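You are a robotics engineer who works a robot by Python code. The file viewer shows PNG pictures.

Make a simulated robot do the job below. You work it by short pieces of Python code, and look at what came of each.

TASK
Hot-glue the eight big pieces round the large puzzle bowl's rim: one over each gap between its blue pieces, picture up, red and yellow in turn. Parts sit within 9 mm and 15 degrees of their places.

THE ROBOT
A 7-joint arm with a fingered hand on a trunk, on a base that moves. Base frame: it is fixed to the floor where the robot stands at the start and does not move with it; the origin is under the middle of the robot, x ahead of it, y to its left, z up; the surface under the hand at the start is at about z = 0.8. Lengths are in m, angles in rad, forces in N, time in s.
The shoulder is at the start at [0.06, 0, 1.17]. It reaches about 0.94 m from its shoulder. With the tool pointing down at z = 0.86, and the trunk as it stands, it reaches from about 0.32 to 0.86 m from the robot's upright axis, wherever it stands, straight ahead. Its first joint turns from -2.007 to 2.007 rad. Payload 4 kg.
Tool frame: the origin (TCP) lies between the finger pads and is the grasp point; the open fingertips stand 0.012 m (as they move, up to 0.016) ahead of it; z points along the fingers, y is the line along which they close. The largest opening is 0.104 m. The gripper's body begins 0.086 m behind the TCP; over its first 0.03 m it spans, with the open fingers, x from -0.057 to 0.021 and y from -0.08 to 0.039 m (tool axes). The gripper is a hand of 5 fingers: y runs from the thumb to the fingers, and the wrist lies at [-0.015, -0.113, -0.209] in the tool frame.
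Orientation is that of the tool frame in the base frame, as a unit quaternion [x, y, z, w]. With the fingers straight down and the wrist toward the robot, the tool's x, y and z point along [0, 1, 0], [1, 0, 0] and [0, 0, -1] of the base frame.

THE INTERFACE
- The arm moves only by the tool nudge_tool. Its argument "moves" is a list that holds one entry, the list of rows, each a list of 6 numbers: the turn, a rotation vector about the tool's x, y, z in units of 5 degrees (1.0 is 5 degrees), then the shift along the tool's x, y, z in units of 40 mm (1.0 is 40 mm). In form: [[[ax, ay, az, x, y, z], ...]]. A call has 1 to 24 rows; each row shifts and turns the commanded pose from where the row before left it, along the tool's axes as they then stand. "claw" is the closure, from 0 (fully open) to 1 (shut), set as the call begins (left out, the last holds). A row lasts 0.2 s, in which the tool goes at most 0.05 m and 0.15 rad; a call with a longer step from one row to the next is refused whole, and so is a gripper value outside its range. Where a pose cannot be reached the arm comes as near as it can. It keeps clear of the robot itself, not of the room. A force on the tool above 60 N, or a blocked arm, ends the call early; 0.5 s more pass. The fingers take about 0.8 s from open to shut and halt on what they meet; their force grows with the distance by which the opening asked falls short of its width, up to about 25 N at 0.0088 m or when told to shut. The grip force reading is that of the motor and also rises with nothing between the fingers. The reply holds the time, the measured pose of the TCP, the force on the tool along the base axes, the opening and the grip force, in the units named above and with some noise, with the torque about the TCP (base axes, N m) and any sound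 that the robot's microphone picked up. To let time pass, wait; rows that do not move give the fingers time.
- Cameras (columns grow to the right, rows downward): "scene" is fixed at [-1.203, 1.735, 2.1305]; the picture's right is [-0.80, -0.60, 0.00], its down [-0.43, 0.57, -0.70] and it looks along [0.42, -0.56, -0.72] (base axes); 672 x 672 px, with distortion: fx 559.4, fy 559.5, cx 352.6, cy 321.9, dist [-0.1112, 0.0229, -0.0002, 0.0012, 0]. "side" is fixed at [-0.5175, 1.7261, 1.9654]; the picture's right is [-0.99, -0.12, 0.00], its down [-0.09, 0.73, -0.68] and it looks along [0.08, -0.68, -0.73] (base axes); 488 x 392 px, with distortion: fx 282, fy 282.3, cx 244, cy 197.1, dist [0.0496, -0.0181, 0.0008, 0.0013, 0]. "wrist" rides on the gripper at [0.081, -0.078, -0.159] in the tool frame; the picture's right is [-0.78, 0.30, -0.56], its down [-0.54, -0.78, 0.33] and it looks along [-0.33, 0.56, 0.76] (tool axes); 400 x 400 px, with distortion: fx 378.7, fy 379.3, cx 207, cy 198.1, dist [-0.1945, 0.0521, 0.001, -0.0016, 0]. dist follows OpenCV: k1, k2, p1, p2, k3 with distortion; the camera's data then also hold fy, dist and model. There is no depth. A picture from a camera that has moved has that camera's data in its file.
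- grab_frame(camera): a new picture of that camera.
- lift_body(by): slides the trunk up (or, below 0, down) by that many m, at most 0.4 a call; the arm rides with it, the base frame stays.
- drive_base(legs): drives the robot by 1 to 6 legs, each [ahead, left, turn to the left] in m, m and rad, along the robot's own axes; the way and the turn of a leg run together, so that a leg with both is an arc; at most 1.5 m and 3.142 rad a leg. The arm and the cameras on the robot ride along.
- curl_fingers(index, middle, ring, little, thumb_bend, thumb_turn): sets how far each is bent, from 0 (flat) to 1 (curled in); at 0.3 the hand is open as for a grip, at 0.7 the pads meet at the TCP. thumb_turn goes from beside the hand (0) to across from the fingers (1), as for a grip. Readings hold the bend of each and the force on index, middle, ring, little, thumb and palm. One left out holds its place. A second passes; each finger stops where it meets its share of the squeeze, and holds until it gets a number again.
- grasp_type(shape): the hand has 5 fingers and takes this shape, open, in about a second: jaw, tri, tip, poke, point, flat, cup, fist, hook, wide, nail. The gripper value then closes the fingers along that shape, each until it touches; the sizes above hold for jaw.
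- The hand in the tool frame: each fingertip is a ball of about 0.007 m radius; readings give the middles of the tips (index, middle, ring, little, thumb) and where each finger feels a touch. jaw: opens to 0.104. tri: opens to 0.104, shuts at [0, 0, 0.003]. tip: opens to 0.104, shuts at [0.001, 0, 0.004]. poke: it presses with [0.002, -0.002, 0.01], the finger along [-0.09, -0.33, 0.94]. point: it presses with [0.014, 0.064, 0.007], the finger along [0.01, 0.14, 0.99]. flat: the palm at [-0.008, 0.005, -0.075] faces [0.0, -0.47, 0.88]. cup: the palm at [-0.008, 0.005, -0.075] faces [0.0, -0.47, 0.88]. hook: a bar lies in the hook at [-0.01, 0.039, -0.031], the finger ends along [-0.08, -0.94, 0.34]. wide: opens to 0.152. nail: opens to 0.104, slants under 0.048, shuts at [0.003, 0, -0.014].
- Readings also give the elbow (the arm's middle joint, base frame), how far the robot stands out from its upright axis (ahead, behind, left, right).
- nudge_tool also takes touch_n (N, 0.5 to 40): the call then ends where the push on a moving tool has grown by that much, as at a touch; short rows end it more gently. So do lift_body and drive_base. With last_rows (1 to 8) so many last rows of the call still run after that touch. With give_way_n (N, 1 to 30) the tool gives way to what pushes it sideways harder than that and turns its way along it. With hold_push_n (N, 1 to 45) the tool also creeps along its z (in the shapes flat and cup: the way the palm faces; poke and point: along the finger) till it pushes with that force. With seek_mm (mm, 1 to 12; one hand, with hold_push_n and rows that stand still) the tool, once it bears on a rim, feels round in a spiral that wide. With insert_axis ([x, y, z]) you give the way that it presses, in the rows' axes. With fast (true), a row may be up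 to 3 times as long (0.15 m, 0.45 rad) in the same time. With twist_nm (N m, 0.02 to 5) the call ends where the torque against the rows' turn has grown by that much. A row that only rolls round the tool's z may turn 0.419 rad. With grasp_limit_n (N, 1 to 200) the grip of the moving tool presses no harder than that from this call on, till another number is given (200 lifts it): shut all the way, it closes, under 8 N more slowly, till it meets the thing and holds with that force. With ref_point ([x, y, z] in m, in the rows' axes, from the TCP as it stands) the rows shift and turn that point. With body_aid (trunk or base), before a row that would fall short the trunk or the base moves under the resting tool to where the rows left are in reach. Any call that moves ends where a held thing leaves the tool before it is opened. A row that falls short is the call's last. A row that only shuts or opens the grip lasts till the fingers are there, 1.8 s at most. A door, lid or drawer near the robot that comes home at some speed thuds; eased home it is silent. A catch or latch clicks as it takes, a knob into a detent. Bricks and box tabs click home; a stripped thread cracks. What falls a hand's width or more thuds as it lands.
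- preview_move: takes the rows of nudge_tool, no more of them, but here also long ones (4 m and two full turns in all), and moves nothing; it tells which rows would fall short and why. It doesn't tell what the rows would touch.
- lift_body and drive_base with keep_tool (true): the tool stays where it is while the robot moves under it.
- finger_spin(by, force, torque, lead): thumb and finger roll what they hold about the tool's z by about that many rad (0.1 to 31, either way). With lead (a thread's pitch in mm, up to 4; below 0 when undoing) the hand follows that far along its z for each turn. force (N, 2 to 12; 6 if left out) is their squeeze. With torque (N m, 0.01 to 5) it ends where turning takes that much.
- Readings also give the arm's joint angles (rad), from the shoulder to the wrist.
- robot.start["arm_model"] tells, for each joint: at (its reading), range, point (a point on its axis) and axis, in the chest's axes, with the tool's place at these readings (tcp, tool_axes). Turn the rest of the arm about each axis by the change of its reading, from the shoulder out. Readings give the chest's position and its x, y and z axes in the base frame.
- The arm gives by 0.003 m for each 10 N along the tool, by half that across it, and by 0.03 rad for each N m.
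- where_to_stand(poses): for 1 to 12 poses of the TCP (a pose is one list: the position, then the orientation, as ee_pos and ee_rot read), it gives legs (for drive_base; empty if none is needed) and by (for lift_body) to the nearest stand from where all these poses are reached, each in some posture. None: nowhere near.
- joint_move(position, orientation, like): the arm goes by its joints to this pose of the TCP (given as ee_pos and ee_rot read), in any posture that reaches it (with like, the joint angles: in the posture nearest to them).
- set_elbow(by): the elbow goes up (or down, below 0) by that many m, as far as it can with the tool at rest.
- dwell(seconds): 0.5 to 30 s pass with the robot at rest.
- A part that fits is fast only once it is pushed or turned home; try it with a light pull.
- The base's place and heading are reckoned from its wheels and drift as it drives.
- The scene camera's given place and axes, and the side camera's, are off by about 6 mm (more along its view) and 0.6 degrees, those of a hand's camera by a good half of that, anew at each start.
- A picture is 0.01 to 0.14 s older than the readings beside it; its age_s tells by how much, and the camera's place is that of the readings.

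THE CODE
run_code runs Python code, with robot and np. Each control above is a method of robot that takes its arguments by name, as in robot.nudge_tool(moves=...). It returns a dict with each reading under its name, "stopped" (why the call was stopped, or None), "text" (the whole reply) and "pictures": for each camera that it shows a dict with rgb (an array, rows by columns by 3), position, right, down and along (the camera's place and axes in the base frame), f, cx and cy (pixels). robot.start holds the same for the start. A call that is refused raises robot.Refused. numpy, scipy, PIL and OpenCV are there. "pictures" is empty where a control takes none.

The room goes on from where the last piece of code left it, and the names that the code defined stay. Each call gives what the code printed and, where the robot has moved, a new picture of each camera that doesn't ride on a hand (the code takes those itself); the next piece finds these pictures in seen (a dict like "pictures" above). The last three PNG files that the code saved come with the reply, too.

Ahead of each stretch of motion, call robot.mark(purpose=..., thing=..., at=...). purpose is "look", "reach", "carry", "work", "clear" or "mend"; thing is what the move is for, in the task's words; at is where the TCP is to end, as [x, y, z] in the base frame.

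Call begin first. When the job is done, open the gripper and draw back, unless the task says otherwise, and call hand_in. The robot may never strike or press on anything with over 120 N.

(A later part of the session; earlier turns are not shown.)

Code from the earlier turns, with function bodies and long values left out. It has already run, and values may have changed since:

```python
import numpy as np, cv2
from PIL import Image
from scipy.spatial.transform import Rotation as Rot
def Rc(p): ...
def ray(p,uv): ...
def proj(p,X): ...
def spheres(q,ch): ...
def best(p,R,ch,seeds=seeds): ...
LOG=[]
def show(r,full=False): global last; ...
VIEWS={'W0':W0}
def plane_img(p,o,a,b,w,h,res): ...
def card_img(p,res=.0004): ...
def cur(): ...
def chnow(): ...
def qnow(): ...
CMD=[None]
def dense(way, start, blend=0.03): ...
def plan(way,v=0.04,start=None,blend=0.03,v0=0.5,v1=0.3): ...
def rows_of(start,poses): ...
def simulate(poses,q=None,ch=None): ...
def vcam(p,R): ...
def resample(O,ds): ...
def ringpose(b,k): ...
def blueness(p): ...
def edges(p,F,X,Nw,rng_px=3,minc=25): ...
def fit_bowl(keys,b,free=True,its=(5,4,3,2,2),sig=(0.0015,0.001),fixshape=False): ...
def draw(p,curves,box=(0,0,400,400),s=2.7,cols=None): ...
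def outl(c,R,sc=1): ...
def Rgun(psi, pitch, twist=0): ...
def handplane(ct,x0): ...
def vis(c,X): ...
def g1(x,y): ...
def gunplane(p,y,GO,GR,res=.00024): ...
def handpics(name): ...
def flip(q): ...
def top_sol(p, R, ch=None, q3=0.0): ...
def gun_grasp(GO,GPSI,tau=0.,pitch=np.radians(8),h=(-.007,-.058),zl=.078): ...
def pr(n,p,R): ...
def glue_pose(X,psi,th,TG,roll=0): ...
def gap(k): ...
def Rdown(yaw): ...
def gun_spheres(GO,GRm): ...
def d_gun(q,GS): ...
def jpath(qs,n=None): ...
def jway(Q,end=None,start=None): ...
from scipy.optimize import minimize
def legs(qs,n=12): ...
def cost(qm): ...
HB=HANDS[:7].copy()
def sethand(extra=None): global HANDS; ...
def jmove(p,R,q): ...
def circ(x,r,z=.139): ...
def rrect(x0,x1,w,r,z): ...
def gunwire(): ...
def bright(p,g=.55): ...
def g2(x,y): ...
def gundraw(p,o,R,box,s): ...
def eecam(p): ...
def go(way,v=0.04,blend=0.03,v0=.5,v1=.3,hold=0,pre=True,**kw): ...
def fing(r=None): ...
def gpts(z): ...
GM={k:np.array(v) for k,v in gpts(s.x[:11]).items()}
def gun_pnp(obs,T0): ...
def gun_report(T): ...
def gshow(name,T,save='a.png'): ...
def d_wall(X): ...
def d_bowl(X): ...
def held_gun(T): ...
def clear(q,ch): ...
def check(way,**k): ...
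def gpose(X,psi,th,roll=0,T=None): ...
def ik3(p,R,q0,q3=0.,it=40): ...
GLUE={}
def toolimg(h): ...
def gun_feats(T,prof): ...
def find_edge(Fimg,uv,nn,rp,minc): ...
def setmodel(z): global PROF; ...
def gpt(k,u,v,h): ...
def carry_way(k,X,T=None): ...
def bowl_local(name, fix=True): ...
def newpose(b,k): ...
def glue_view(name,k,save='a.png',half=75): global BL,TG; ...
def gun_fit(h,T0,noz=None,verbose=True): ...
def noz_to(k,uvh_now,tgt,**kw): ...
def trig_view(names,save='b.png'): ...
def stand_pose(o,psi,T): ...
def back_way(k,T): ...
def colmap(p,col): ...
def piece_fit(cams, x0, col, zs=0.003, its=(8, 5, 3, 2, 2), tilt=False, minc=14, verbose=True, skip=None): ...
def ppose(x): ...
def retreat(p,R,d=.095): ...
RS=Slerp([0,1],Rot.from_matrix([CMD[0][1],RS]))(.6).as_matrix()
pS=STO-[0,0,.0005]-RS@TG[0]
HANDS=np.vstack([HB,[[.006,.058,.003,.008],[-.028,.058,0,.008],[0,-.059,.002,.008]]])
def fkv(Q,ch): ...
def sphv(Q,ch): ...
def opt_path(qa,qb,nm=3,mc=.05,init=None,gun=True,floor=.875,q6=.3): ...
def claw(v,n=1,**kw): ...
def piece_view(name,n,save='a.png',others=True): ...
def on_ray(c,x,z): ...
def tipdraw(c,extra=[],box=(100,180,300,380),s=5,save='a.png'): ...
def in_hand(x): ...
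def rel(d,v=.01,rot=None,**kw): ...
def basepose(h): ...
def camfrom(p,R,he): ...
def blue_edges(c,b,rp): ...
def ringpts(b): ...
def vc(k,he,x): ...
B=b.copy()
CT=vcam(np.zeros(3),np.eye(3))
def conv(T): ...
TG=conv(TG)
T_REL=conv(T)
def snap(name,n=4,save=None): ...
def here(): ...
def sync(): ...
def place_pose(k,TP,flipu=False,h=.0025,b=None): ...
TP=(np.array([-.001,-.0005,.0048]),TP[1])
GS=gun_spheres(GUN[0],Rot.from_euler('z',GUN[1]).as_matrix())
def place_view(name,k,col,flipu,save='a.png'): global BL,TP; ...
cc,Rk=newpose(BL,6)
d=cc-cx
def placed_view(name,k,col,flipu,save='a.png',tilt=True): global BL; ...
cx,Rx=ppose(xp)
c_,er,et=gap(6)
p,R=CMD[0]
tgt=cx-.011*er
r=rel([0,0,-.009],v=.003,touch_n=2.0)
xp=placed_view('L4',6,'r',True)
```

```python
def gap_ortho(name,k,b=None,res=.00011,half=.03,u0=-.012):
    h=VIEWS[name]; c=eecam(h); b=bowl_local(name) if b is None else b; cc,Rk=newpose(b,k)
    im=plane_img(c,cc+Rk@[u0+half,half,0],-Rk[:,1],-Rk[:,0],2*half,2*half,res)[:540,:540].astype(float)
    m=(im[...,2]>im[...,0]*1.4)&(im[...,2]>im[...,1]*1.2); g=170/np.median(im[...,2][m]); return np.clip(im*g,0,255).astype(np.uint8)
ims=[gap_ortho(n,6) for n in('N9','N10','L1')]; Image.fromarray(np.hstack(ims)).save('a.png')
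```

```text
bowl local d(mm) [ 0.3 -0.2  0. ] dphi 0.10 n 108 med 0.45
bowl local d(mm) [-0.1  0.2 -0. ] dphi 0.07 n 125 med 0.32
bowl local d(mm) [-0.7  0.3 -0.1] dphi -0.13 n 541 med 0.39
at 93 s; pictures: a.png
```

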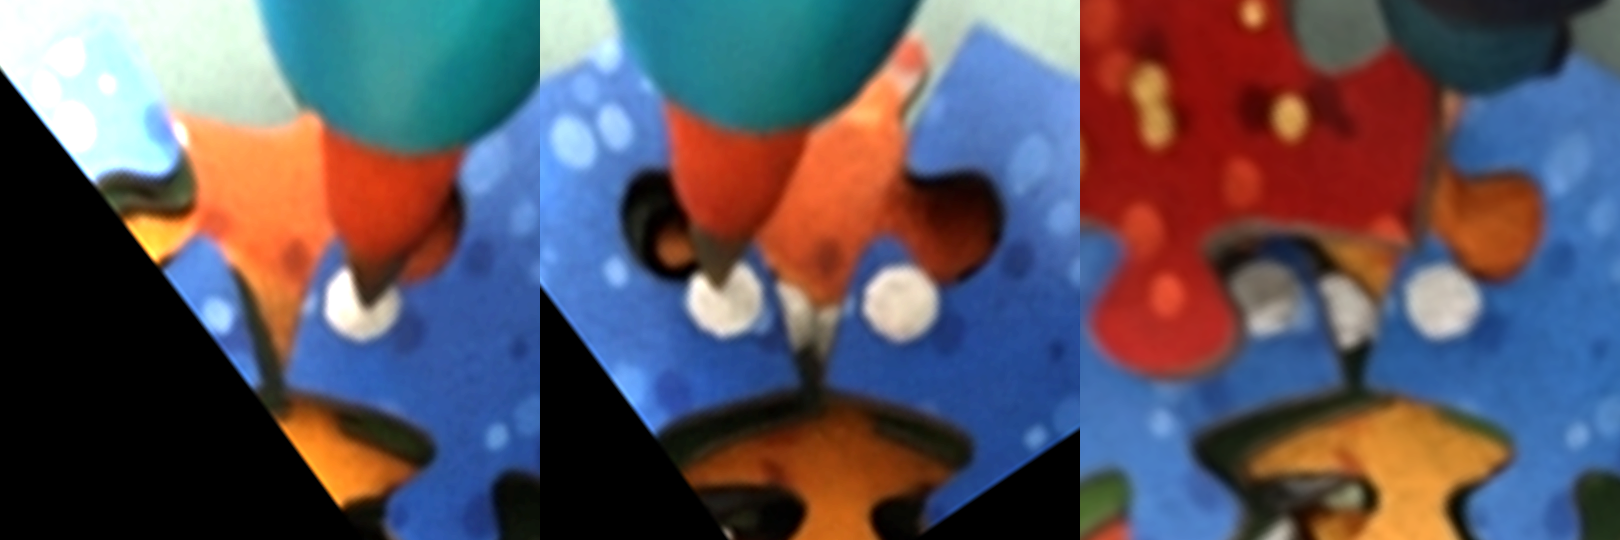

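```python
def gun_world(name,T0):
    h=VIEWS[name]; T=gun_fit(h,T0); p,R=h['ee']; Rw=R@T[1]; o=p+R@T[0]; e=Rot.from_matrix(Rw).as_euler('ZYX')
    hc=p+R@(T[0]+T[1]@[-.013,0,.12]); o2=hc-Rot.from_euler('z',e[0]).apply([-.013,0,.12])
    print('gun world',o2,'ypr',np.degrees(e).round(1)); return o2,e[0]
def gun_in_tool(G,p,R): return R.T@(G[0]-p),R.T@Rot.from_euler('z',G[1]).as_matrix()
GUN=gun_world('S2',T_REL); G3_=gun_world('S3',gun_in_tool(GUN,*VIEWS['S3']['ee']))
print('rel',T_REL[0]+T_REL[1]@[-.013,0,.085])
TAU=np.radians(-18); HREL=np.array([.0015,-.0075,-.0655])
def gun_grasp2(G,tau=None):
    R=Rgun(G[1],np.radians(4.0),TAU if tau is None else tau); return G[0]+Rot.from_euler('z',G[1]).apply([-.013,0,.085])-R@HREL,R
pg,Rg=gun_grasp2(GUN); print(pg,pS,Rot.from_matrix(Rg@RS.T).as_rotvec())
OPENH=np.vstack([HB,[[.006,.058,.003,.008],[-.028,.058,0,.008],[-.043,.057,-.019,.008],[0,-.059,.002,.008]]])
def to_gun_way():
    global HANDS,GS
    HANDS=OPENH; GS=gun_spheres(GUN[0],Rot.from_euler('z',GUN[1]).as_matrix()); pg,Rg=gun_grasp2(GUN)
    pu=retreat(pg,Rg,.125)[0]+[0,0,.035]; qu=ik3(pu,Rg,[-1.19,1.48,0,1.32,1.54,-1.52,1.15])[0]
    Q=opt_path(qnow(),qu,mc=.055,q6=-9,floor=.87)
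    return jway(Q,(pu,Rg))+[retreat(pg,Rg,.095),retreat(pg,Rg,.035)]
robot.mark(purpose='clear',thing='red piece',at=(cur()[0]+[0,0,.04]).tolist())
rel([-.005,.005,.04],v=.025,v0=.4,v1=.8,grasp_limit_n=200); xp=placed_view('L5',6,'r',True); PLACED={6:('r',True)}
show(robot.grasp_type(shape='jaw')); sync()
way=to_gun_way(); s,ps,o=check(way,v=.048,blend=.02); print(o[:,[1,7,9,10,11]].round(2).T)
```

```text
gunfit n 32 15 rms 0.14 noz tool [ 60.8 -58.3  43.5] dir [ 0.072 -0.419  0.905] up [ 0.997  0.063 -0.051]
gun world [0.631  0.5779 0.8059] ypr [36.2  0.2 -0.2]
gunfit n 32 15 rms 0.20 noz tool [ 32.2 -79.5 156.9] dir [ 0.07  -0.419  0.905] up [ 0.997  0.06  -0.049]
gun world [0.6296 0.5755 0.8056] ypr [36.1  0.2 -0.3]
rel [ 0.0015 -0.0087 -0.0678]
[0.6849 0.5834 0.8852] [0.6891 0.5733 0.8873] [0.0424 0.0272 0.1259]
t 94.0 p [0.8137, 0.1478, 0.8929] F [0.4, 0.2, -0.1] w 0.0114 g 0.1 ff [0.0, 0.1, 0.0, 0.1, 0.0, 0.0] stop None
  err [-0.0005  0.0025 -0.0004] [-0.0021 -0.0009 -0.0021] q [0.106, 1.201, 0.108, 1.114, 0.71, 0.267, -1.079]
bowl local d(mm) [-0.1  0.6  0.3] dphi -0.36 n 625 med 0.37
piece r [0.8218 0.1308 0.8406] ypr [102.2   1.5   0.9] n [94] med 0.29
piece in gap frame (u,v,h) mm [-0.5  0.1  2.4] ypr [0.2 1.5 0.9]
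t 94.9 p [0.8141, 0.1477, 0.8933] F [0.5, 0.9, 0.9] w 0.0959 g 0.2 ff [0.0, 0.1, 0.0, 0.0, 0.0, 0.1] stop None
opt: card 0.054 wall 0.050 low 0.866 gun 0.031 len 0.62 [[0.81, 0.15, 0.9], [0.8, 0.25, 0.94], [0.77, 0.33, 1.0], [0.74, 0.42, 1.04], [0.68, 0.5, 1.05], [0.61, 0.54, 1.02], [0.58, 0.55, 0.98], [0.57, 0.52, 0.92]]
20 rows; ikerr 0.0002 clear card/wall/table/bowl [0.0523 0.0556 0.0293 0.0509] q [-0.83  1.66  0.39  1.06  0.93 -1.61  0.96] maxdq [0.09 0.12 0.08 0.16 0.08 0.2  0.2 ] q2max 1.66
[[ 0.08  0.08  0.07  0.07  0.06  0.06  0.05  0.05  0.05  0.05  0.06  0.08  0.09  0.09  0.09  0.09  0.09  0.11  0.13  0.14]
 [ 0.1   0.09  0.08  0.09  0.13  0.2   0.28  0.34  0.4   0.43  0.45  0.46  0.46  0.45  0.44  0.43  0.42  0.4   0.39  0.39]
 [ 0.75  0.8   0.87  0.94  1.01  1.05  1.05  1.04  1.03  1.01  1.    1.    0.99  0.99  0.99  0.98  0.97  0.94  0.93  0.93]
 [ 0.22  0.15  0.06 -0.04 -0.15 -0.28 -0.43 -0.6  -0.78 -0.98 -1.18 -1.37 -1.51 -1.62 -1.71 -1.77 -1.78 -1.71 -1.65 -1.61]
 [-1.01 -0.93 -0.84 -0.76 -0.69 -0.62 -0.5  -0.34 -0.16  0.04  0.24  0.43  0.6   0.76  0.9   1.04  1.13  1.07  1.    0.96]]
at 95 s; pictures: scene, side, a.png
```

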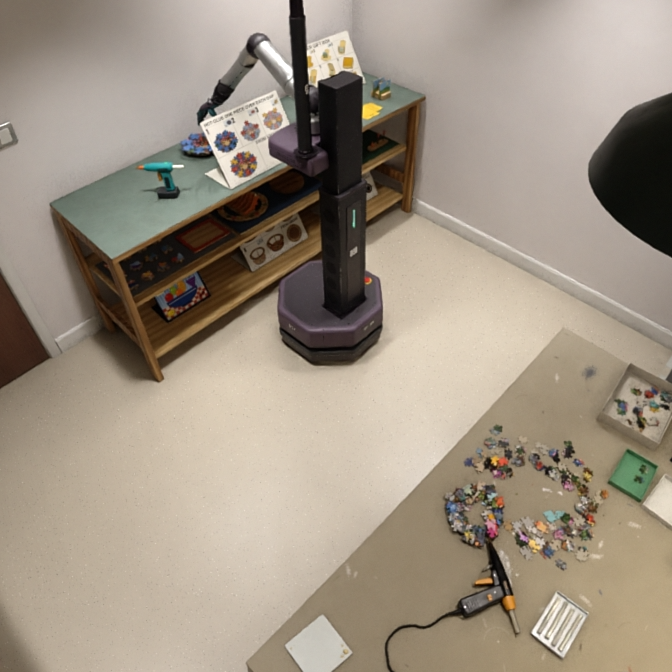

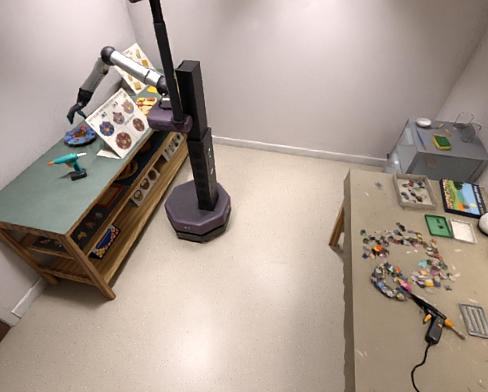

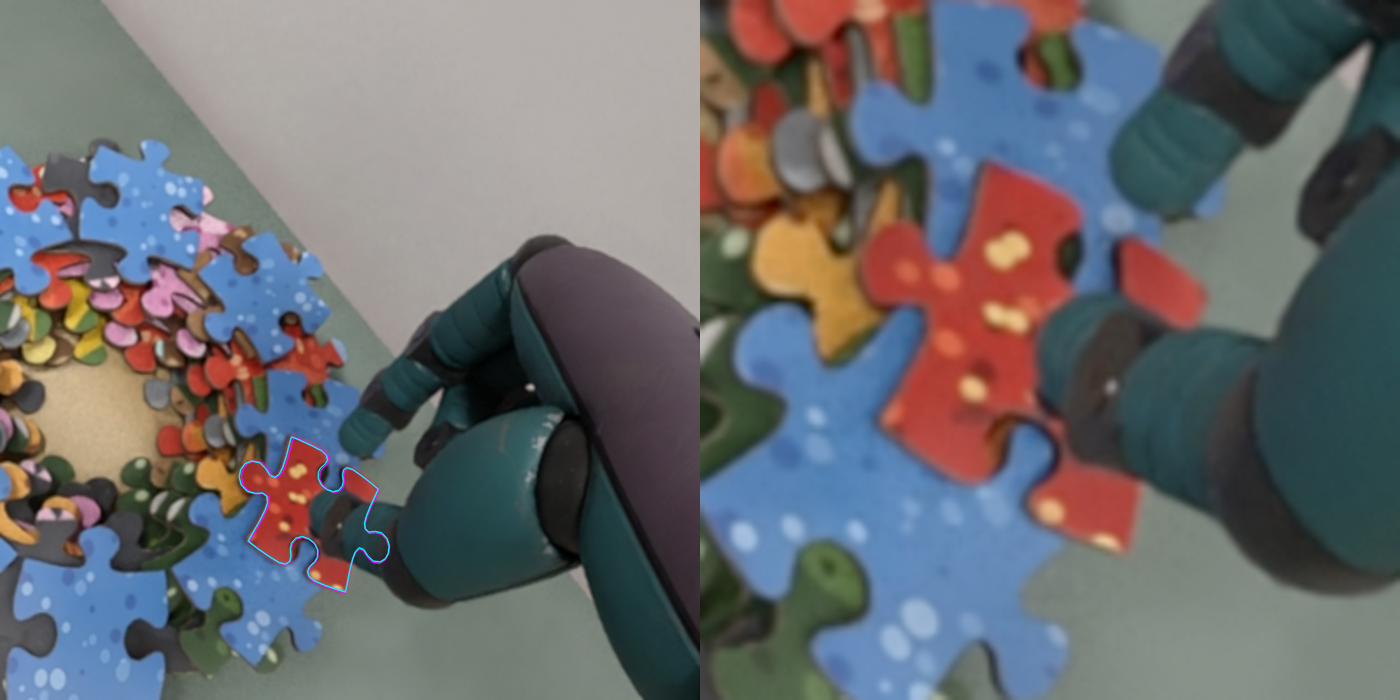

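```python
def see_gun(name,save='a.png'):
    global GUN
    h=snap(name); T0=gun_in_tool(GUN,*h['ee']); GUN=gun_world(name,T0); T=gun_in_tool(GUN,*h['ee'])
    if save: Image.fromarray(draw(bright(toolimg(h)),[T[0]+T[1]@v for v in GM.values()],(0,0,400,400),1.8,[(255,0,0)]*20)).save(save)
robot.mark(purpose='reach',thing='hot glue gun',at=pg.tolist())
go(way,v=.048,blend=.02,v1=.25); see_gun('G11')
```

```text
t 99.8 p [0.6512, 0.5658, 0.8825] F [-0.1, 0.2, 0.1] w 0.0981 g 0.1 ff [0.0, 0.0, 0.0, 0.0, 0.0, 0.0] stop None
  err [-0.0027 -0.0012 -0.0027] [-0.0075 -0.0025  0.0015] q [-0.829, 1.656, 0.384, 1.073, 0.927, -1.62, 0.969]
gunfit n 32 15 rms 0.15 noz tool [ 64.6 -49.6  86.1] dir [ 0.07  -0.307  0.949] up [ 0.998  0.021 -0.067]
gun world [0.6301 0.5759 0.8046] ypr [36.2  0.2 -0.4]
at 100 s; pictures: scene, side, a.png
```

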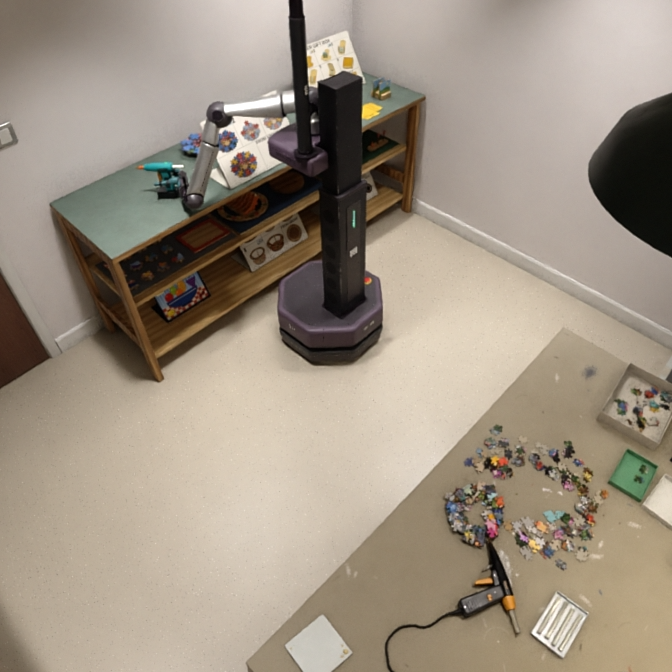

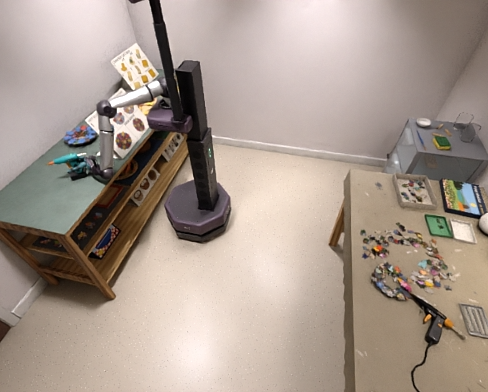

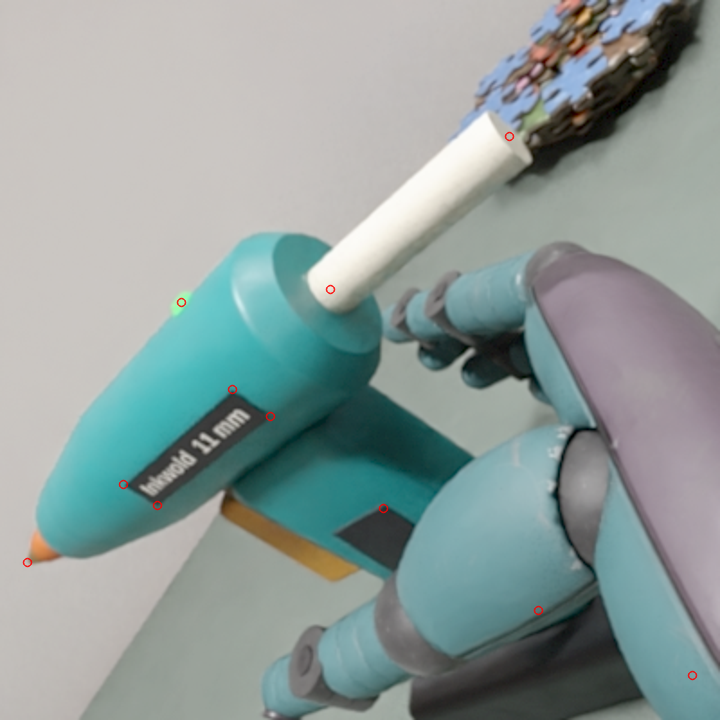

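```python
def grip_gun(tag):
    global TG
    sync(); pg,Rg=gun_grasp2(GUN); go([(pg,Rg)],v=.014,v0=.7,v1=.35)
    show(robot.curl_fingers(index=.79,middle=.78,ring=1,little=1)); fing()
    for i in range(3):
        ff=last['finger forces']
        if ff[2]>5 and ff[3]>5: break
        show(robot.curl_fingers(ring=1,little=1)); fing()
    h=snap(tag); TG=gun_fit(h,gun_in_tool(GUN,*h['ee'])); gun_report(TG)
grip_gun('G12'); Image.fromarray(draw(bright(toolimg(VIEWS['G12'])),[TG[0]+TG[1]@v for v in GM.values()],(0,0,400,400),1.8,[(255,0,0)]*20)).save('a.png')
```

```text
t 101.2 p [0.6853, 0.5819, 0.8845] F [-1.1, -0.8, -0.8] w 0.0981 g 0.0 ff [0.1, 0.0, 0.0, 0.0, 0.0, 0.6] stop None
  err [0.0013 0.0005 0.0006] [ 0.0068 -0.0017  0.003 ] q [-0.833, 1.698, 0.382, 0.915, 0.918, -1.539, 0.89]
t 102.6 p [0.6854, 0.5821, 0.8843] F [-0.1, -0.5, -1.0] w 0.0501 g 0.5 ff [0.0, 0.0, 0.0, 0.2, 0.1, 0.8] stop None
  t 102.6 bend [0.71, 0.73, 0.72, 0.7, 0.34, 0.97] ff [0.0, 0.0, 0.0, 0.2, 0.1, 0.8] F [-0.56, -0.38, -0.07] tq [0.01, -0.03, 0.04] 
   tips [[0.0064, 0.0046, 0.0032], [-0.0111, 0.0068, -0.0046], [-0.0268, 0.0053, -0.0037], [-0.0415, 0.0079, -0.0107], [-0.0003, -0.0598, 0.0014]]
t 104.1 p [0.685, 0.581, 0.8842] F [0.0, -0.1, 0.8] w 0.0355 g 6.7 ff [0.0, 0.0, 0.0, 6.0, 4.8, 2.8] stop None
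  t 104.1 bend [0.79, 0.78, 0.89, 0.84, 0.3, 0.97] ff [0.0, 0.0, 0.0, 6.0, 4.8, 2.8] F [0.25, -0.89, -0.15] tq [-0.12, -0.18, -0.01] 
   tips [[0.0047, -0.0114, -0.0107], [-0.0107, -0.0062, -0.0119], [-0.023, -0.0245, -0.0395], [-0.0321, -0.0205, -0.0314], [0.0, -0.0594, 0.0024]] 
   touch: [-, -, -, [-0.0409, -0.0022, -0.0433], [0.0095, -0.0197, -0.0735]]
t 105.2 p [0.6851, 0.5807, 0.8842] F [0.2, -0.6, -0.7] w 0.0346 g 12.5 ff [0.1, 0.0, 11.1, 0.5, 5.0, 8.1] stop None
  t 105.2 bend [0.79, 0.78, 0.92, 0.83, 0.33, 0.98] ff [0.1, 0.0, 11.1, 0.5, 5.0, 8.1] F [0.07, -0.24, -0.02] tq [-0.01, -0.23, 0.01] 
   tips [[0.0044, -0.0111, -0.0116], [-0.0107, -0.0062, -0.0119], [-0.0242, -0.022, -0.0477], [-0.0346, -0.0166, -0.032], [-0.0006, -0.0583, 0.0019]] 
   touch: [-, -, [-0.0242, -0.0208, -0.0514], [-0.0484, 0.0108, -0.0761], [0.0099, -0.0215, -0.0712]]
t 106.1 p [0.685, 0.5809, 0.8841] F [1.0, -0.2, 0.6] w 0.0346 g 20.6 ff [0.0, 0.0, 11.3, 12.1, 4.4, 13.2] stop None
  t 106.1 bend [0.79, 0.78, 0.92, 0.88, 0.33, 0.98] ff [0.0, 0.0, 11.3, 12.1, 4.4, 13.2] F [0.51, -0.64, -0.19] tq [-0.06, -0.26, -0.01] 
   tips [[0.0044, -0.0111, -0.0116], [-0.0107, -0.0062, -0.0119], [-0.0239, -0.0216, -0.0464], [-0.0318, -0.0205, -0.0423], [-0.0006, -0.0583, 0.0019]] 
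   touch: [-, -, [-0.0241, -0.0193, -0.0493], [-0.0407, -0.0027, -0.044], [0.0098, -0.0217, -0.072]]
gunfit n 32 15 rms 0.16 noz tool [ 59.9 -55.2  44.9] dir [ 0.055 -0.382  0.922] up [ 0.998  0.031 -0.047]
tool: noz [ 59.9 -55.2  44.9] handle top/bot [ 17.7  -8.8 -68. ] [-42.4  -9.5 -68. ] trig [  7.7 -22.9 -34.3]
world: o [0.6261 0.5768 0.8054] ypr [40.9  0.2  0.8] noz [0.713  0.6496 0.9403]
at 106 s; pictures: scene, side, a.png
```

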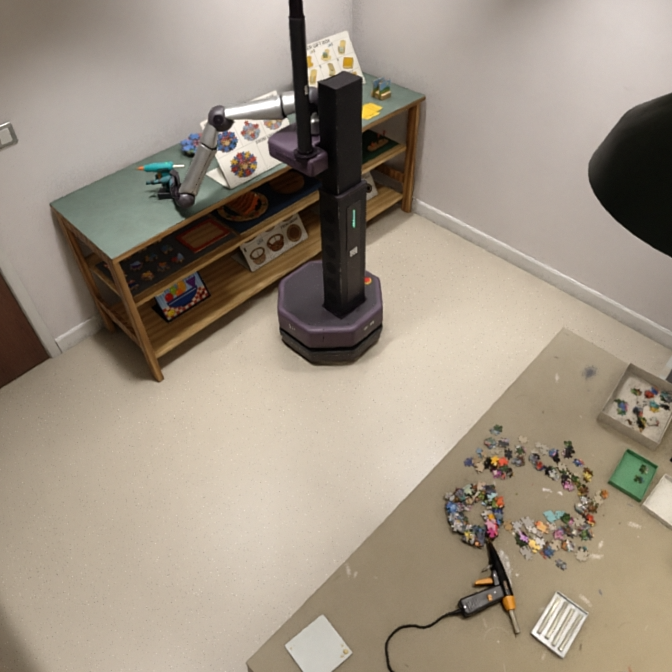

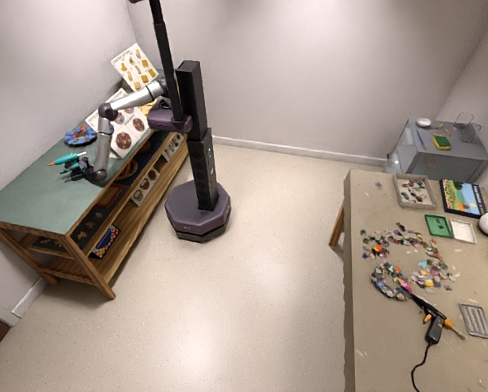

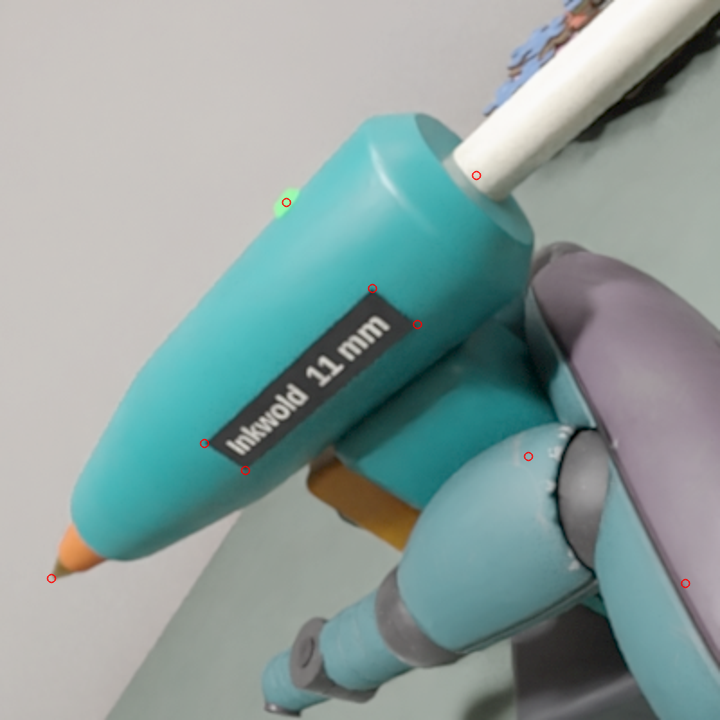

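```python
T11=gun_fit(VIEWS['G11'],gun_in_tool(GUN,*VIEWS['G11']['ee']))
for uv in((337,581),(220,513),(362,568)):
    d=T11[1].T@ray(CT,(uv[0]/1.8-.5,uv[1]/1.8-.5)); o=T11[1].T@(CT['position']-T11[0]); print([((o+d*(y-o[1])/d[1])*1e3).round(1) for y in(.005,.007)])
T9n=gun_fit(VIEWS['N9'],TG); print('middle touch in gun frame, earlier',T9n[1].T@(np.array([-.0099,-.0172,-.0352])-T9n[0]),'now',TG[1].T@(np.array([-.0099,-.0172,-.0352])-TG[0]))
sethand(held_gun(TG)[:-1]); ch=chnow()
def fit_glue(k):
    X=gpt(k,-.015,0,.005)
    def cst(a):
        p,R=gpose(X,*a); q,e=ik3(p,R,[-.3,1.2,0,1.1,2,-.9,-.8]); c=clear(q,ch); tilt=np.degrees(np.arccos(-(R@TG[1][:,0])[2]))
        return 100*e+max(0,.055-c[0])*40+max(0,.04-c[1])*40+max(0,.03-c[3])*60+(tilt/30)**2+3*max(0,.7-q[3])+2*max(0,abs(q[5])-1.5)+2*max(0,q[4]-2.5)+((a[0]-20)/100)**2
    s=minimize(cst,GLUE[k],method='Nelder-Mead',options=dict(maxfev=100,initial_simplex=GLUE[k]+np.vstack([np.zeros(3),np.diag([8,3,3])])))
    p,R=gpose(X,*s.x); q,e=ik3(p,R,[-.3,1.2,0,1.1,2,-.9,-.8]); GLUE[k]=s.x; print(k,s.x.round(0),q.round(2),np.round(clear(q,ch),3))
for k in range(8): fit_glue(k)
def carry_way(k,X,T=None):
    a=GLUE[k]; p,R=CMD[0]; X=np.array(X); pre=X+[0.01,.035,.05]; pre[0]=min(pre[0],.86)
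    return [(p+[0,0,.02],R),gpose([.745,.645,.995],39,12,0,T),gpose([.80,.54,1.0],36,48,0,T),gpose([.825,.41,.96],.5*(a[0]+34),80,a[2],T),gpose(pre,*a,T),gpose(X,*a,T)]
sync(); way=carry_way(2,gpt(2,-.015,.011,.016)); s,ps,o=check(way,blend=.04,v=.042); print(o[:,[1,7,9,10,11]].round(2).T)
```

```text
gunfit n 32 15 rms 0.15 noz tool [ 64.6 -49.6  86.1] dir [ 0.07  -0.307  0.949] up [ 0.998  0.021 -0.067]
[array([23.7,  5. , 73.2]), array([20.9,  7. , 75.1])]
[array([ 24.2,   5. , 112.3]), array([ 21.4,   7. , 113.5])]
[array([13.1,  5. , 73.4]), array([10.6,  7. , 75.3])]
gunfit n 32 15 rms 0.39 noz tool [ 58.6 -57.2  41.3] dir [ 0.067 -0.397  0.915] up [ 0.997  0.058 -0.048]
middle touch in gun frame, earlier [ 0.0223 -0.0084  0.073 ] now [ 0.0205 -0.0051  0.0706]
0 [30. 91.  5.] [-0.29  1.42  0.    0.71  2.   -1.02 -1.31] [0.055 0.047 0.077 0.037]
1 [28. 93.  9.] [-0.35  1.38  0.    0.77  2.11 -1.09 -1.32] [0.055 0.074 0.078 0.038]
2 [11. 96. 11.] [-0.4   1.35  0.    0.81  2.28 -1.33 -1.2 ] [0.055 0.114 0.077 0.038]
3 [-5. 98. 10.] [-0.38  1.33  0.    0.85  2.39 -1.5  -1.06] [0.055 0.126 0.077 0.037]
4 [-9. 97.  7.] [-0.32  1.31  0.    0.92  2.36 -1.5  -1.  ] [0.055 0.126 0.078 0.038]
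5 [ 2. 96.  5.] [-0.26  1.3   0.    0.96  2.17 -1.33 -1.07] [0.055 0.112 0.078 0.038]
6 [17. 92.  4.] [-0.21  1.32  0.    0.95  1.98 -1.1  -1.13] [0.055 0.09  0.078 0.038]
7 [23. 91.  3.] [-0.24  1.41  0.    0.76  1.97 -1.07 -1.23] [0.055 0.054 0.076 0.036]
18 rows; ikerr 0.0001 clear card/wall/table/bowl [0.0575 0.122  0.027  0.0485] q [-0.17  1.35  0.54  0.9   1.77 -1.51 -1.07] maxdq [0.05 0.1  0.02 0.09 0.09 0.07 0.17] q2max 1.63
[[ 0.14  0.14  0.14  0.13  0.11  0.09  0.08  0.07  0.06  0.06  0.06  0.08  0.09  0.09  0.09  0.08  0.07  0.06]
 [ 0.39  0.4   0.42  0.43  0.45  0.46  0.47  0.49  0.51  0.54  0.56  0.57  0.58  0.58  0.57  0.55  0.54  0.54]
 [ 0.93  0.97  1.02  1.07  1.13  1.19  1.25  1.32  1.41  1.49  1.57  1.65  1.7   1.75  1.78  1.79  1.78  1.77]
 [-1.54 -1.51 -1.48 -1.44 -1.4  -1.37 -1.35 -1.33 -1.31 -1.31 -1.34 -1.38 -1.44 -1.51 -1.57 -1.57 -1.54 -1.51]
 [ 0.85  0.73  0.59  0.46  0.32  0.17 -0.   -0.17 -0.33 -0.5  -0.67 -0.84 -0.98 -1.05 -1.11 -1.11 -1.09 -1.07]]
at 106 s; pictures: none, as the robot has not moved
```

```python
import inspect
way=carry_way(2,gpt(2,-.015,.011,.016))
robot.mark(purpose='carry',thing='glue gun',at=way[-1][0].round(3).tolist())
go(way,blend=.04,v=.042); fing(); sync()
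uvh=glue_view('g2a',2); trig_view(['g2a'])
```

```text
t 110.2 p [0.7369, 0.223, 0.9171] F [0.4, -0.2, -2.9] w 0.0341 g 17.9 ff [0.1, 0.0, 10.9, 11.3, 1.6, 12.7] stop None
  err [-0.0019  0.0003 -0.0002] [-0.0008  0.0095  0.0015] q [-0.171, 1.349, 0.545, 0.908, 1.772, -1.524, -1.072]
   ['touch: [-, -, [-0.0244, -0.019, -0.0494], [-0.0396, -0.0039, -0.0453], [0.0087, -0.0197, -0.0706]]']
  t 110.2 bend [0.79, 0.78, 0.92, 0.89, 0.33, 0.98] ff [0.1, 0.0, 10.9, 11.3, 1.6, 12.7] F [0.4, -0.2, -2.9] tq [-0.08, -0.13, -0.04] 
   tips [[0.0044, -0.0111, -0.0116], [-0.0107, -0.0062, -0.0119], [-0.023, -0.0204, -0.0483], [-0.0322, -0.0215, -0.0432], [-0.0006, -0.0583, 0.0019]] 
   touch: [-, -, [-0.0244, -0.019, -0.0494], [-0.0396, -0.0039, -0.0453], [0.0087, -0.0197, -0.0706]]
gunfit n 29 14 rms 0.39 noz tool [ 58.5 -55.2  44.7] dir [ 0.042 -0.389  0.92 ] up [ 0.997  0.076 -0.014]
bowl local d(mm) [-1.3 -0.1 -0.1] dphi -0.27 n 368 med 0.35
nozzle in gap frame (u,v,h) mm [-14.1  12.9  16. ]
at 110 s; pictures: scene, side, a.png, b.png
```

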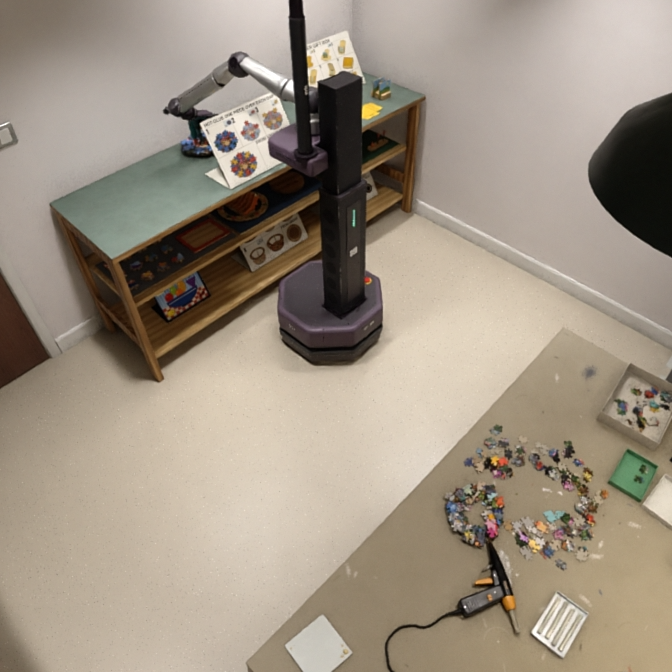

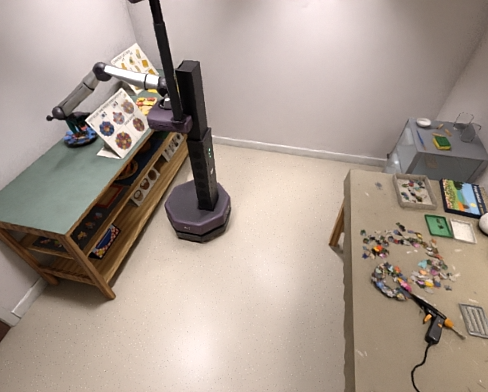

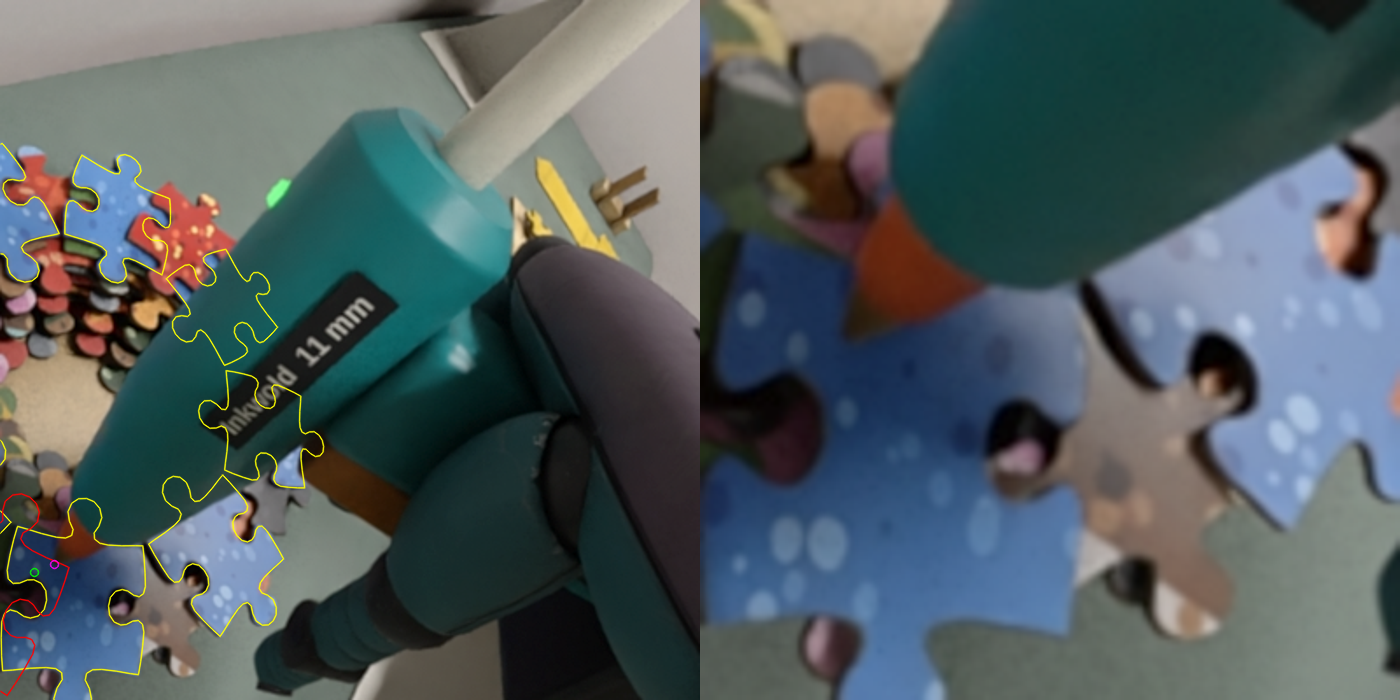

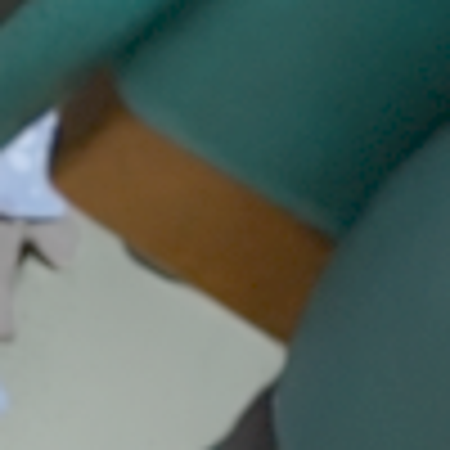

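```python
cc,Rk=newpose(B,2); p,R=cur(); sh=Rk.T@(-R[:,1])*.003; print('expected shift',sh*1e3)
tgt=np.array([-.015,.012,.0062])-np.r_[sh[:2],0]
robot.mark(purpose='work',thing='glue on gap 2',at=(CMD[0][0]+Rk@(tgt-uvh)).round(3).tolist())
noz_to(2,uvh,tgt,v=.008)
show(robot.curl_fingers(index=1,middle=1,ring=.92,little=.89)); fing()
uvh=glue_view('g2b',2); trig_view(['g2a','g2b'])
```

```text
expected shift [ 2.9404  0.1147 -0.5841]
t 111.5 p [0.7397, 0.2186, 0.9075] F [-0.3, 1.6, -3.3] w 0.0341 g 18.7 ff [0.0, 0.0, 10.9, 11.5, 1.6, 12.7] stop None
  err [ 0.0002 -0.0013  0.0001] [-0.003   0.0003 -0.0022] q [-0.168, 1.37, 0.541, 0.892, 1.765, -1.511, -1.072]
   ['touch: [-, -, [-0.024, -0.0186, -0.0497], [-0.0398, -0.0041, -0.0451], [0.0085, -0.02, -0.0711]]']
t 112.9 p [0.7396, 0.2189, 0.9074] F [0.4, -0.3, -4.0] w 0.036 g 27.4 ff [4.9, 5.5, 18.6, 0.0, 5.5, 20.4] stop None
  t 112.9 bend [0.86, 0.87, 0.91, 0.88, 0.33, 0.99] ff [4.9, 5.5, 18.6, 0.0, 5.5, 20.4] F [0.09, 0.2, -3.54] tq [-0.05, -0.15, -0.01] 
   tips [[0.0043, -0.0181, -0.0275], [-0.0088, -0.0215, -0.0289], [-0.0237, -0.0165, -0.0472], [-0.0355, -0.0168, -0.0463], [-0.0006, -0.0583, 0.0019]] 
   touch: [[0.0031, -0.0175, -0.0334], [-0.009, -0.0179, -0.032], [-0.0265, -0.0174, -0.0483], -, [0.009, -0.0216, -0.0708]]
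gunfit n 31 15 rms 0.52 noz tool [ 61.4 -59.   40.4] dir [ 0.067 -0.419  0.905] up [ 0.996  0.082 -0.036]
bowl local d(mm) [-0.6 -0.1 -0.1] dphi -0.28 n 388 med 0.36
nozzle in gap frame (u,v,h) mm [-13.8   8.6   9.2]
at 113 s; pictures: scene, side, a.png, b.png
```

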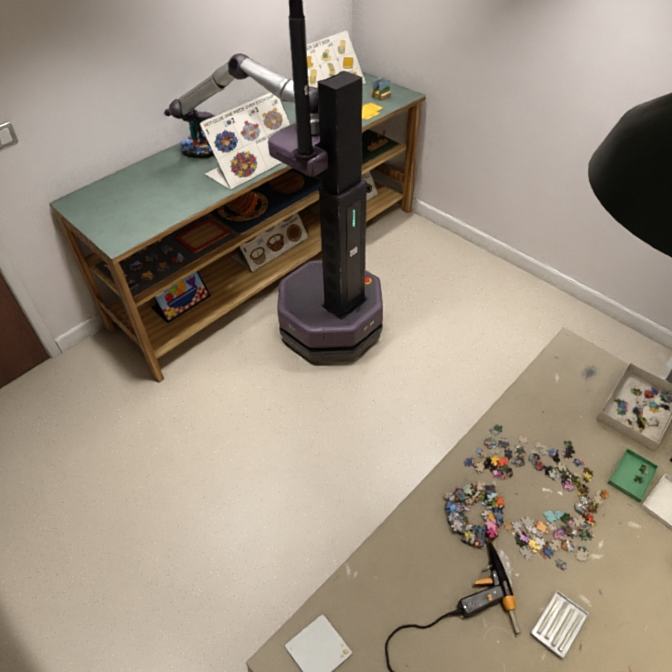

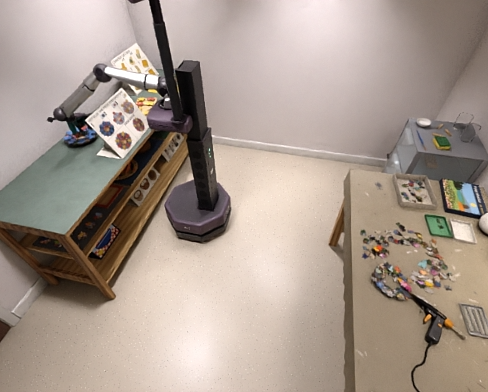

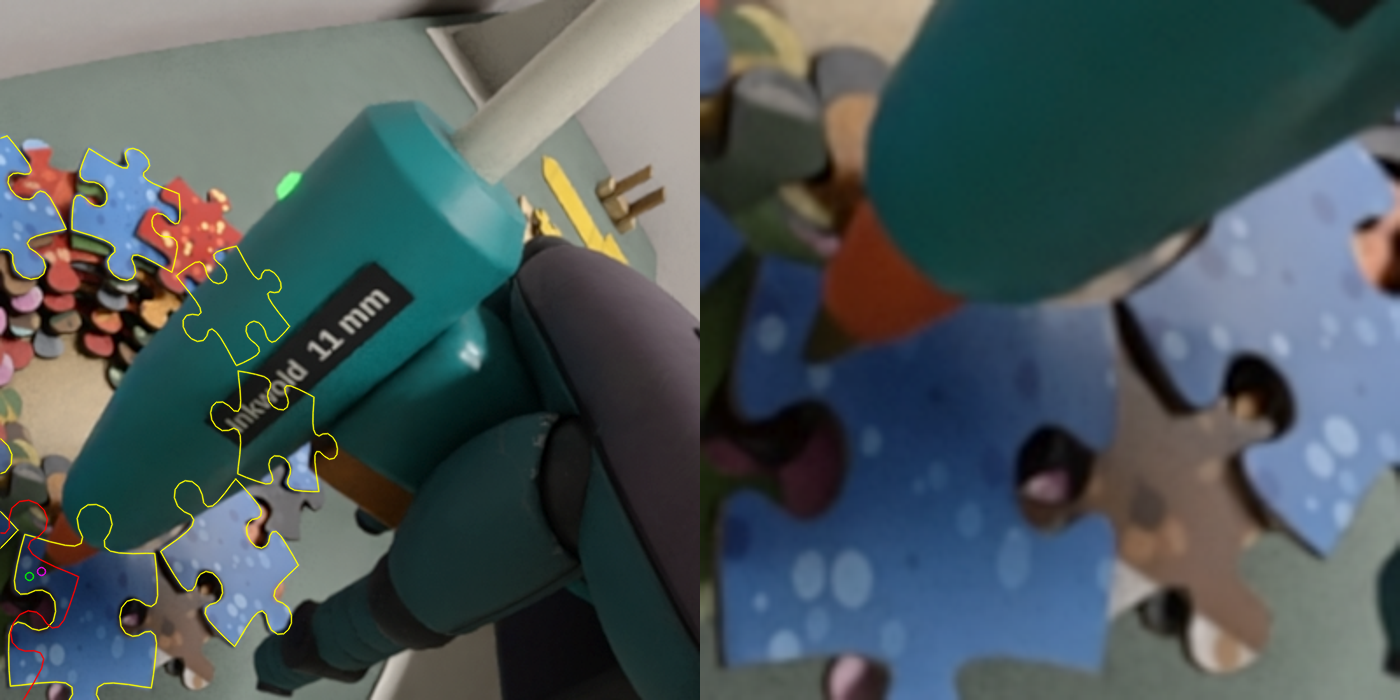

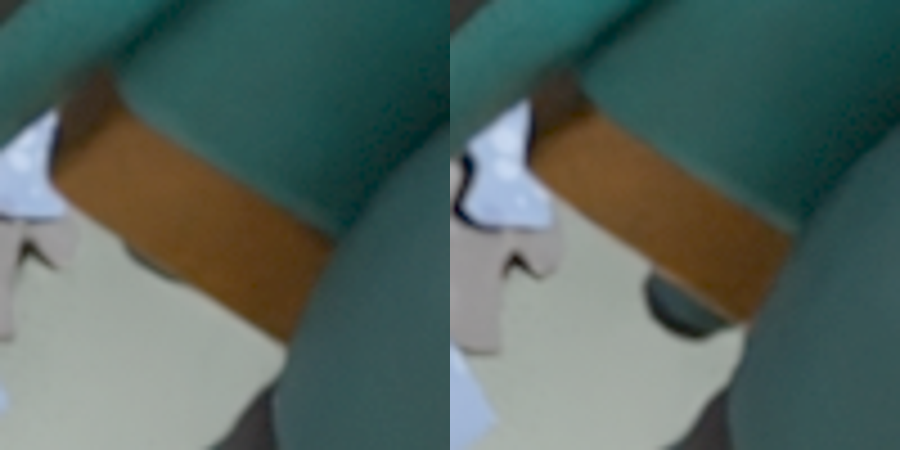

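```python
for r in LOG:
    if r.get('clock') and 40<r['clock']<58: print(r['clock'],r.get('bend'),r.get('finger forces'),r.get('touch'), [l for l in r['text'].split('\n') if 'sound' in l or 'heard' in l])
print([ (k,v['rd']['clock']) for k,v in VIEWS.items() if 'rd' in v])
```

```text
43.4 [0.76, 0.74, 0.93, 0.87, 0.36, 0.98] [0.0, 0.0, 8.7, 8.0, 0.8, 8.5] [None, None, [-0.0244, -0.0212, -0.0506], [-0.0397, -0.002, -0.0434], [0.0095, -0.0201, -0.0732]] []
44.6 [0.76, 0.74, 0.93, 0.87, 0.36, 0.98] [0.1, 0.0, 8.7, 7.9, 0.7, 8.6] [None, None, [-0.024, -0.0211, -0.0507], [-0.0399, -0.0023, -0.0444], [0.0092, -0.02, -0.0728]] []
45.6 [0.81, 0.74, 0.93, 0.88, 0.36, 0.98] [0.0, 0.0, 9.1, 8.2, 0.5, 9.4] [None, None, [-0.0241, -0.021, -0.049], [-0.0408, -0.0031, -0.0436], [0.0103, -0.0203, -0.0731]] []
46.4 [0.82, 0.74, 0.93, 0.88, 0.36, 0.98] [0.1, 0.0, 9.0, 8.3, 0.6, 9.3] [None, None, [-0.0241, -0.021, -0.0488], [-0.041, -0.0016, -0.0439], [0.0109, -0.0203, -0.0732]] []
47.3 [0.85, 0.74, 0.93, 0.88, 0.37, 0.98] [6.5, 0.0, 15.6, 7.0, 1.0, 15.3] [[0.0029, -0.0161, -0.0306], None, [-0.0246, -0.0215, -0.0473], [-0.0413, -0.0024, -0.0453], [0.0094, -0.0198, -0.0724]] []
47.9 [0.85, 0.74, 0.93, 0.88, 0.37, 0.98] [6.7, 0.0, 15.7, 6.4, 1.2, 14.9] [[0.0037, -0.0166, -0.0313], None, [-0.0242, -0.0221, -0.0464], [-0.0414, -0.0019, -0.0448], [0.0097, -0.0208, -0.0733]] []
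49.2 [0.85, 0.86, 0.93, 0.88, 0.34, 1.0] [4.4, 4.9, 16.7, 5.8, 3.6, 18.6] [[0.0037, -0.0144, -0.0321], [-0.0093, -0.0171, -0.0315], [-0.0252, -0.0216, -0.0474], [-0.0416, -0.0014, -0.0453], [0.0086, -0.0208, -0.0706]] []
50.1 [0.85, 0.86, 0.93, 0.88, 0.37, 1.0] [4.3, 4.9, 17.0, 5.8, 1.6, 18.5] [[0.0034, -0.0152, -0.0327], [-0.0095, -0.0172, -0.0326], [-0.0254, -0.0217, -0.0475], [-0.0414, -0.0025, -0.044], [0.0084, -0.02, -0.0719]] []
51.5 [0.86, 0.87, 0.91, 0.88, 0.35, 1.0] [6.2, 6.1, 14.5, 1.1, 4.3, 20.4] [[0.0033, -0.0151, -0.0352], [-0.0099, -0.0172, -0.0352], [-0.0241, -0.0155, -0.0491], [-0.0386, -0.0026, -0.0419], [0.0086, -0.0207, -0.0716]] []
52.9 [0.87, 0.87, 0.91, 0.88, 0.35, 1.0] [6.2, 6.1, 15.0, 0.2, 4.8, 21.8] [[0.0031, -0.0149, -0.0346], [-0.0103, -0.0165, -0.0359], [-0.0251, -0.0148, -0.049], None, [0.0076, -0.021, -0.0705]] []
53.8 [0.82, 0.8, 0.92, 0.9, 0.34, 1.0] [0.0, 0.0, 15.1, 17.9, 7.8, 23.1] [None, None, [-0.0238, -0.0161, -0.0499], [-0.0333, -0.015, -0.0493], [0.008, -0.0214, -0.0696]] []
[('W1', 1.7), ('W2', 3.8), ('W3', 6.2), ('W4', 8.0), ('G1', 11.1), ('H1', 12.6), ('H2', 13.1), ('G2', 18.6), ('G3', 21.7), ('G4', 25.4), ('G5', 27.4), ('G6', 29.9), ('G7', 33.8), ('G8', 34.8), ('G9', 36.1), ('G10', 38.5), ('N1', 43.4), ('N2', 44.6), ('N3', 45.6), ('N4', 46.4), ('N5', 47.3), ('N6', 47.9), ('N7', 49.2), ('N8', 50.1), ('N9', 51.5), ('N10', 52.9), ('N11', 53.8), ('S1', 58.1), ('S2', 60.4), ('S3', 62.4), ('P1', 70.4), ('P2', 72.1), ('P3', 74.7), ('P4', 76.5), ('P5', 77.6), ('P6', 79.3), ('L1', 83.8), ('L2', 85.0), ('L3', 86.7), ('L4', 91.6), ('L5', 94.0), ('G11', 99.8), ('G12', 106.1), ('g2a', 110.2), ('g2b', 112.9)]
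at 113 s; pictures: none, as the robot has not moved
```

```python
tgt=np.array([-.0155,.012,.0065])
noz_to(2,uvh,tgt,v=.008,v0=.8,v1=.6)
show(robot.curl_fingers(index=1,middle=1,ring=.93,little=.88)); fing()
uvh=glue_view('g2c',2); trig_view(['g2a','g2b','g2c'])
```

```text
t 113.6 p [0.7382, 0.2164, 0.905] F [-0.9, 0.3, -3.8] w 0.0361 g 27.3 ff [8.2, 4.0, 17.6, 0.0, 3.8, 20.6] stop None
  err [ 0.0017 -0.0011  0.0004] [-0.0026 -0.0014  0.    ] q [-0.162, 1.367, 0.539, 0.909, 1.763, -1.504, -1.061]
   ['touch: [[0.0018, -0.0168, -0.0339], [-0.0075, -0.0186, -0.034], [-0.0275, -0.0167, -0.0482], -, [0.0081, -0.0224, -0.0698]]']
t 114.7 p [0.7368, 0.2169, 0.9048] F [-0.6, -1.2, -3.5] w 0.0374 g 25.8 ff [6.8, 5.7, 14.5, 0.0, 4.1, 21.3] stop None
  t 114.7 bend [0.87, 0.87, 0.91, 0.88, 0.35, 1.0] ff [6.8, 5.7, 14.5, 0.0, 4.1, 21.3] F [0.11, 0.14, -3.72] tq [-0.09, -0.13, 0.02] 
   tips [[0.0041, -0.016, -0.0321], [-0.0086, -0.0206, -0.0309], [-0.0248, -0.0172, -0.0471], [-0.0345, -0.0147, -0.0448], [0.0009, -0.0574, 0.0021]] 
   touch: [[0.0033, -0.0169, -0.0354], [-0.0091, -0.0179, -0.0351], [-0.0264, -0.0168, -0.048], -, [0.008, -0.0206, -0.0701]]
gunfit n 32 15 rms 0.59 noz tool [ 62.7 -58.2  39.5] dir [ 0.077 -0.418  0.905] up [ 0.995  0.09  -0.042]
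bowl local d(mm) [-1.1 -0.5  0.5] dphi -0.30 n 380 med 0.36
nozzle in gap frame (u,v,h) mm [-16.2  10.2   7. ]
at 115 s; pictures: scene, side, a.png, b.png
```

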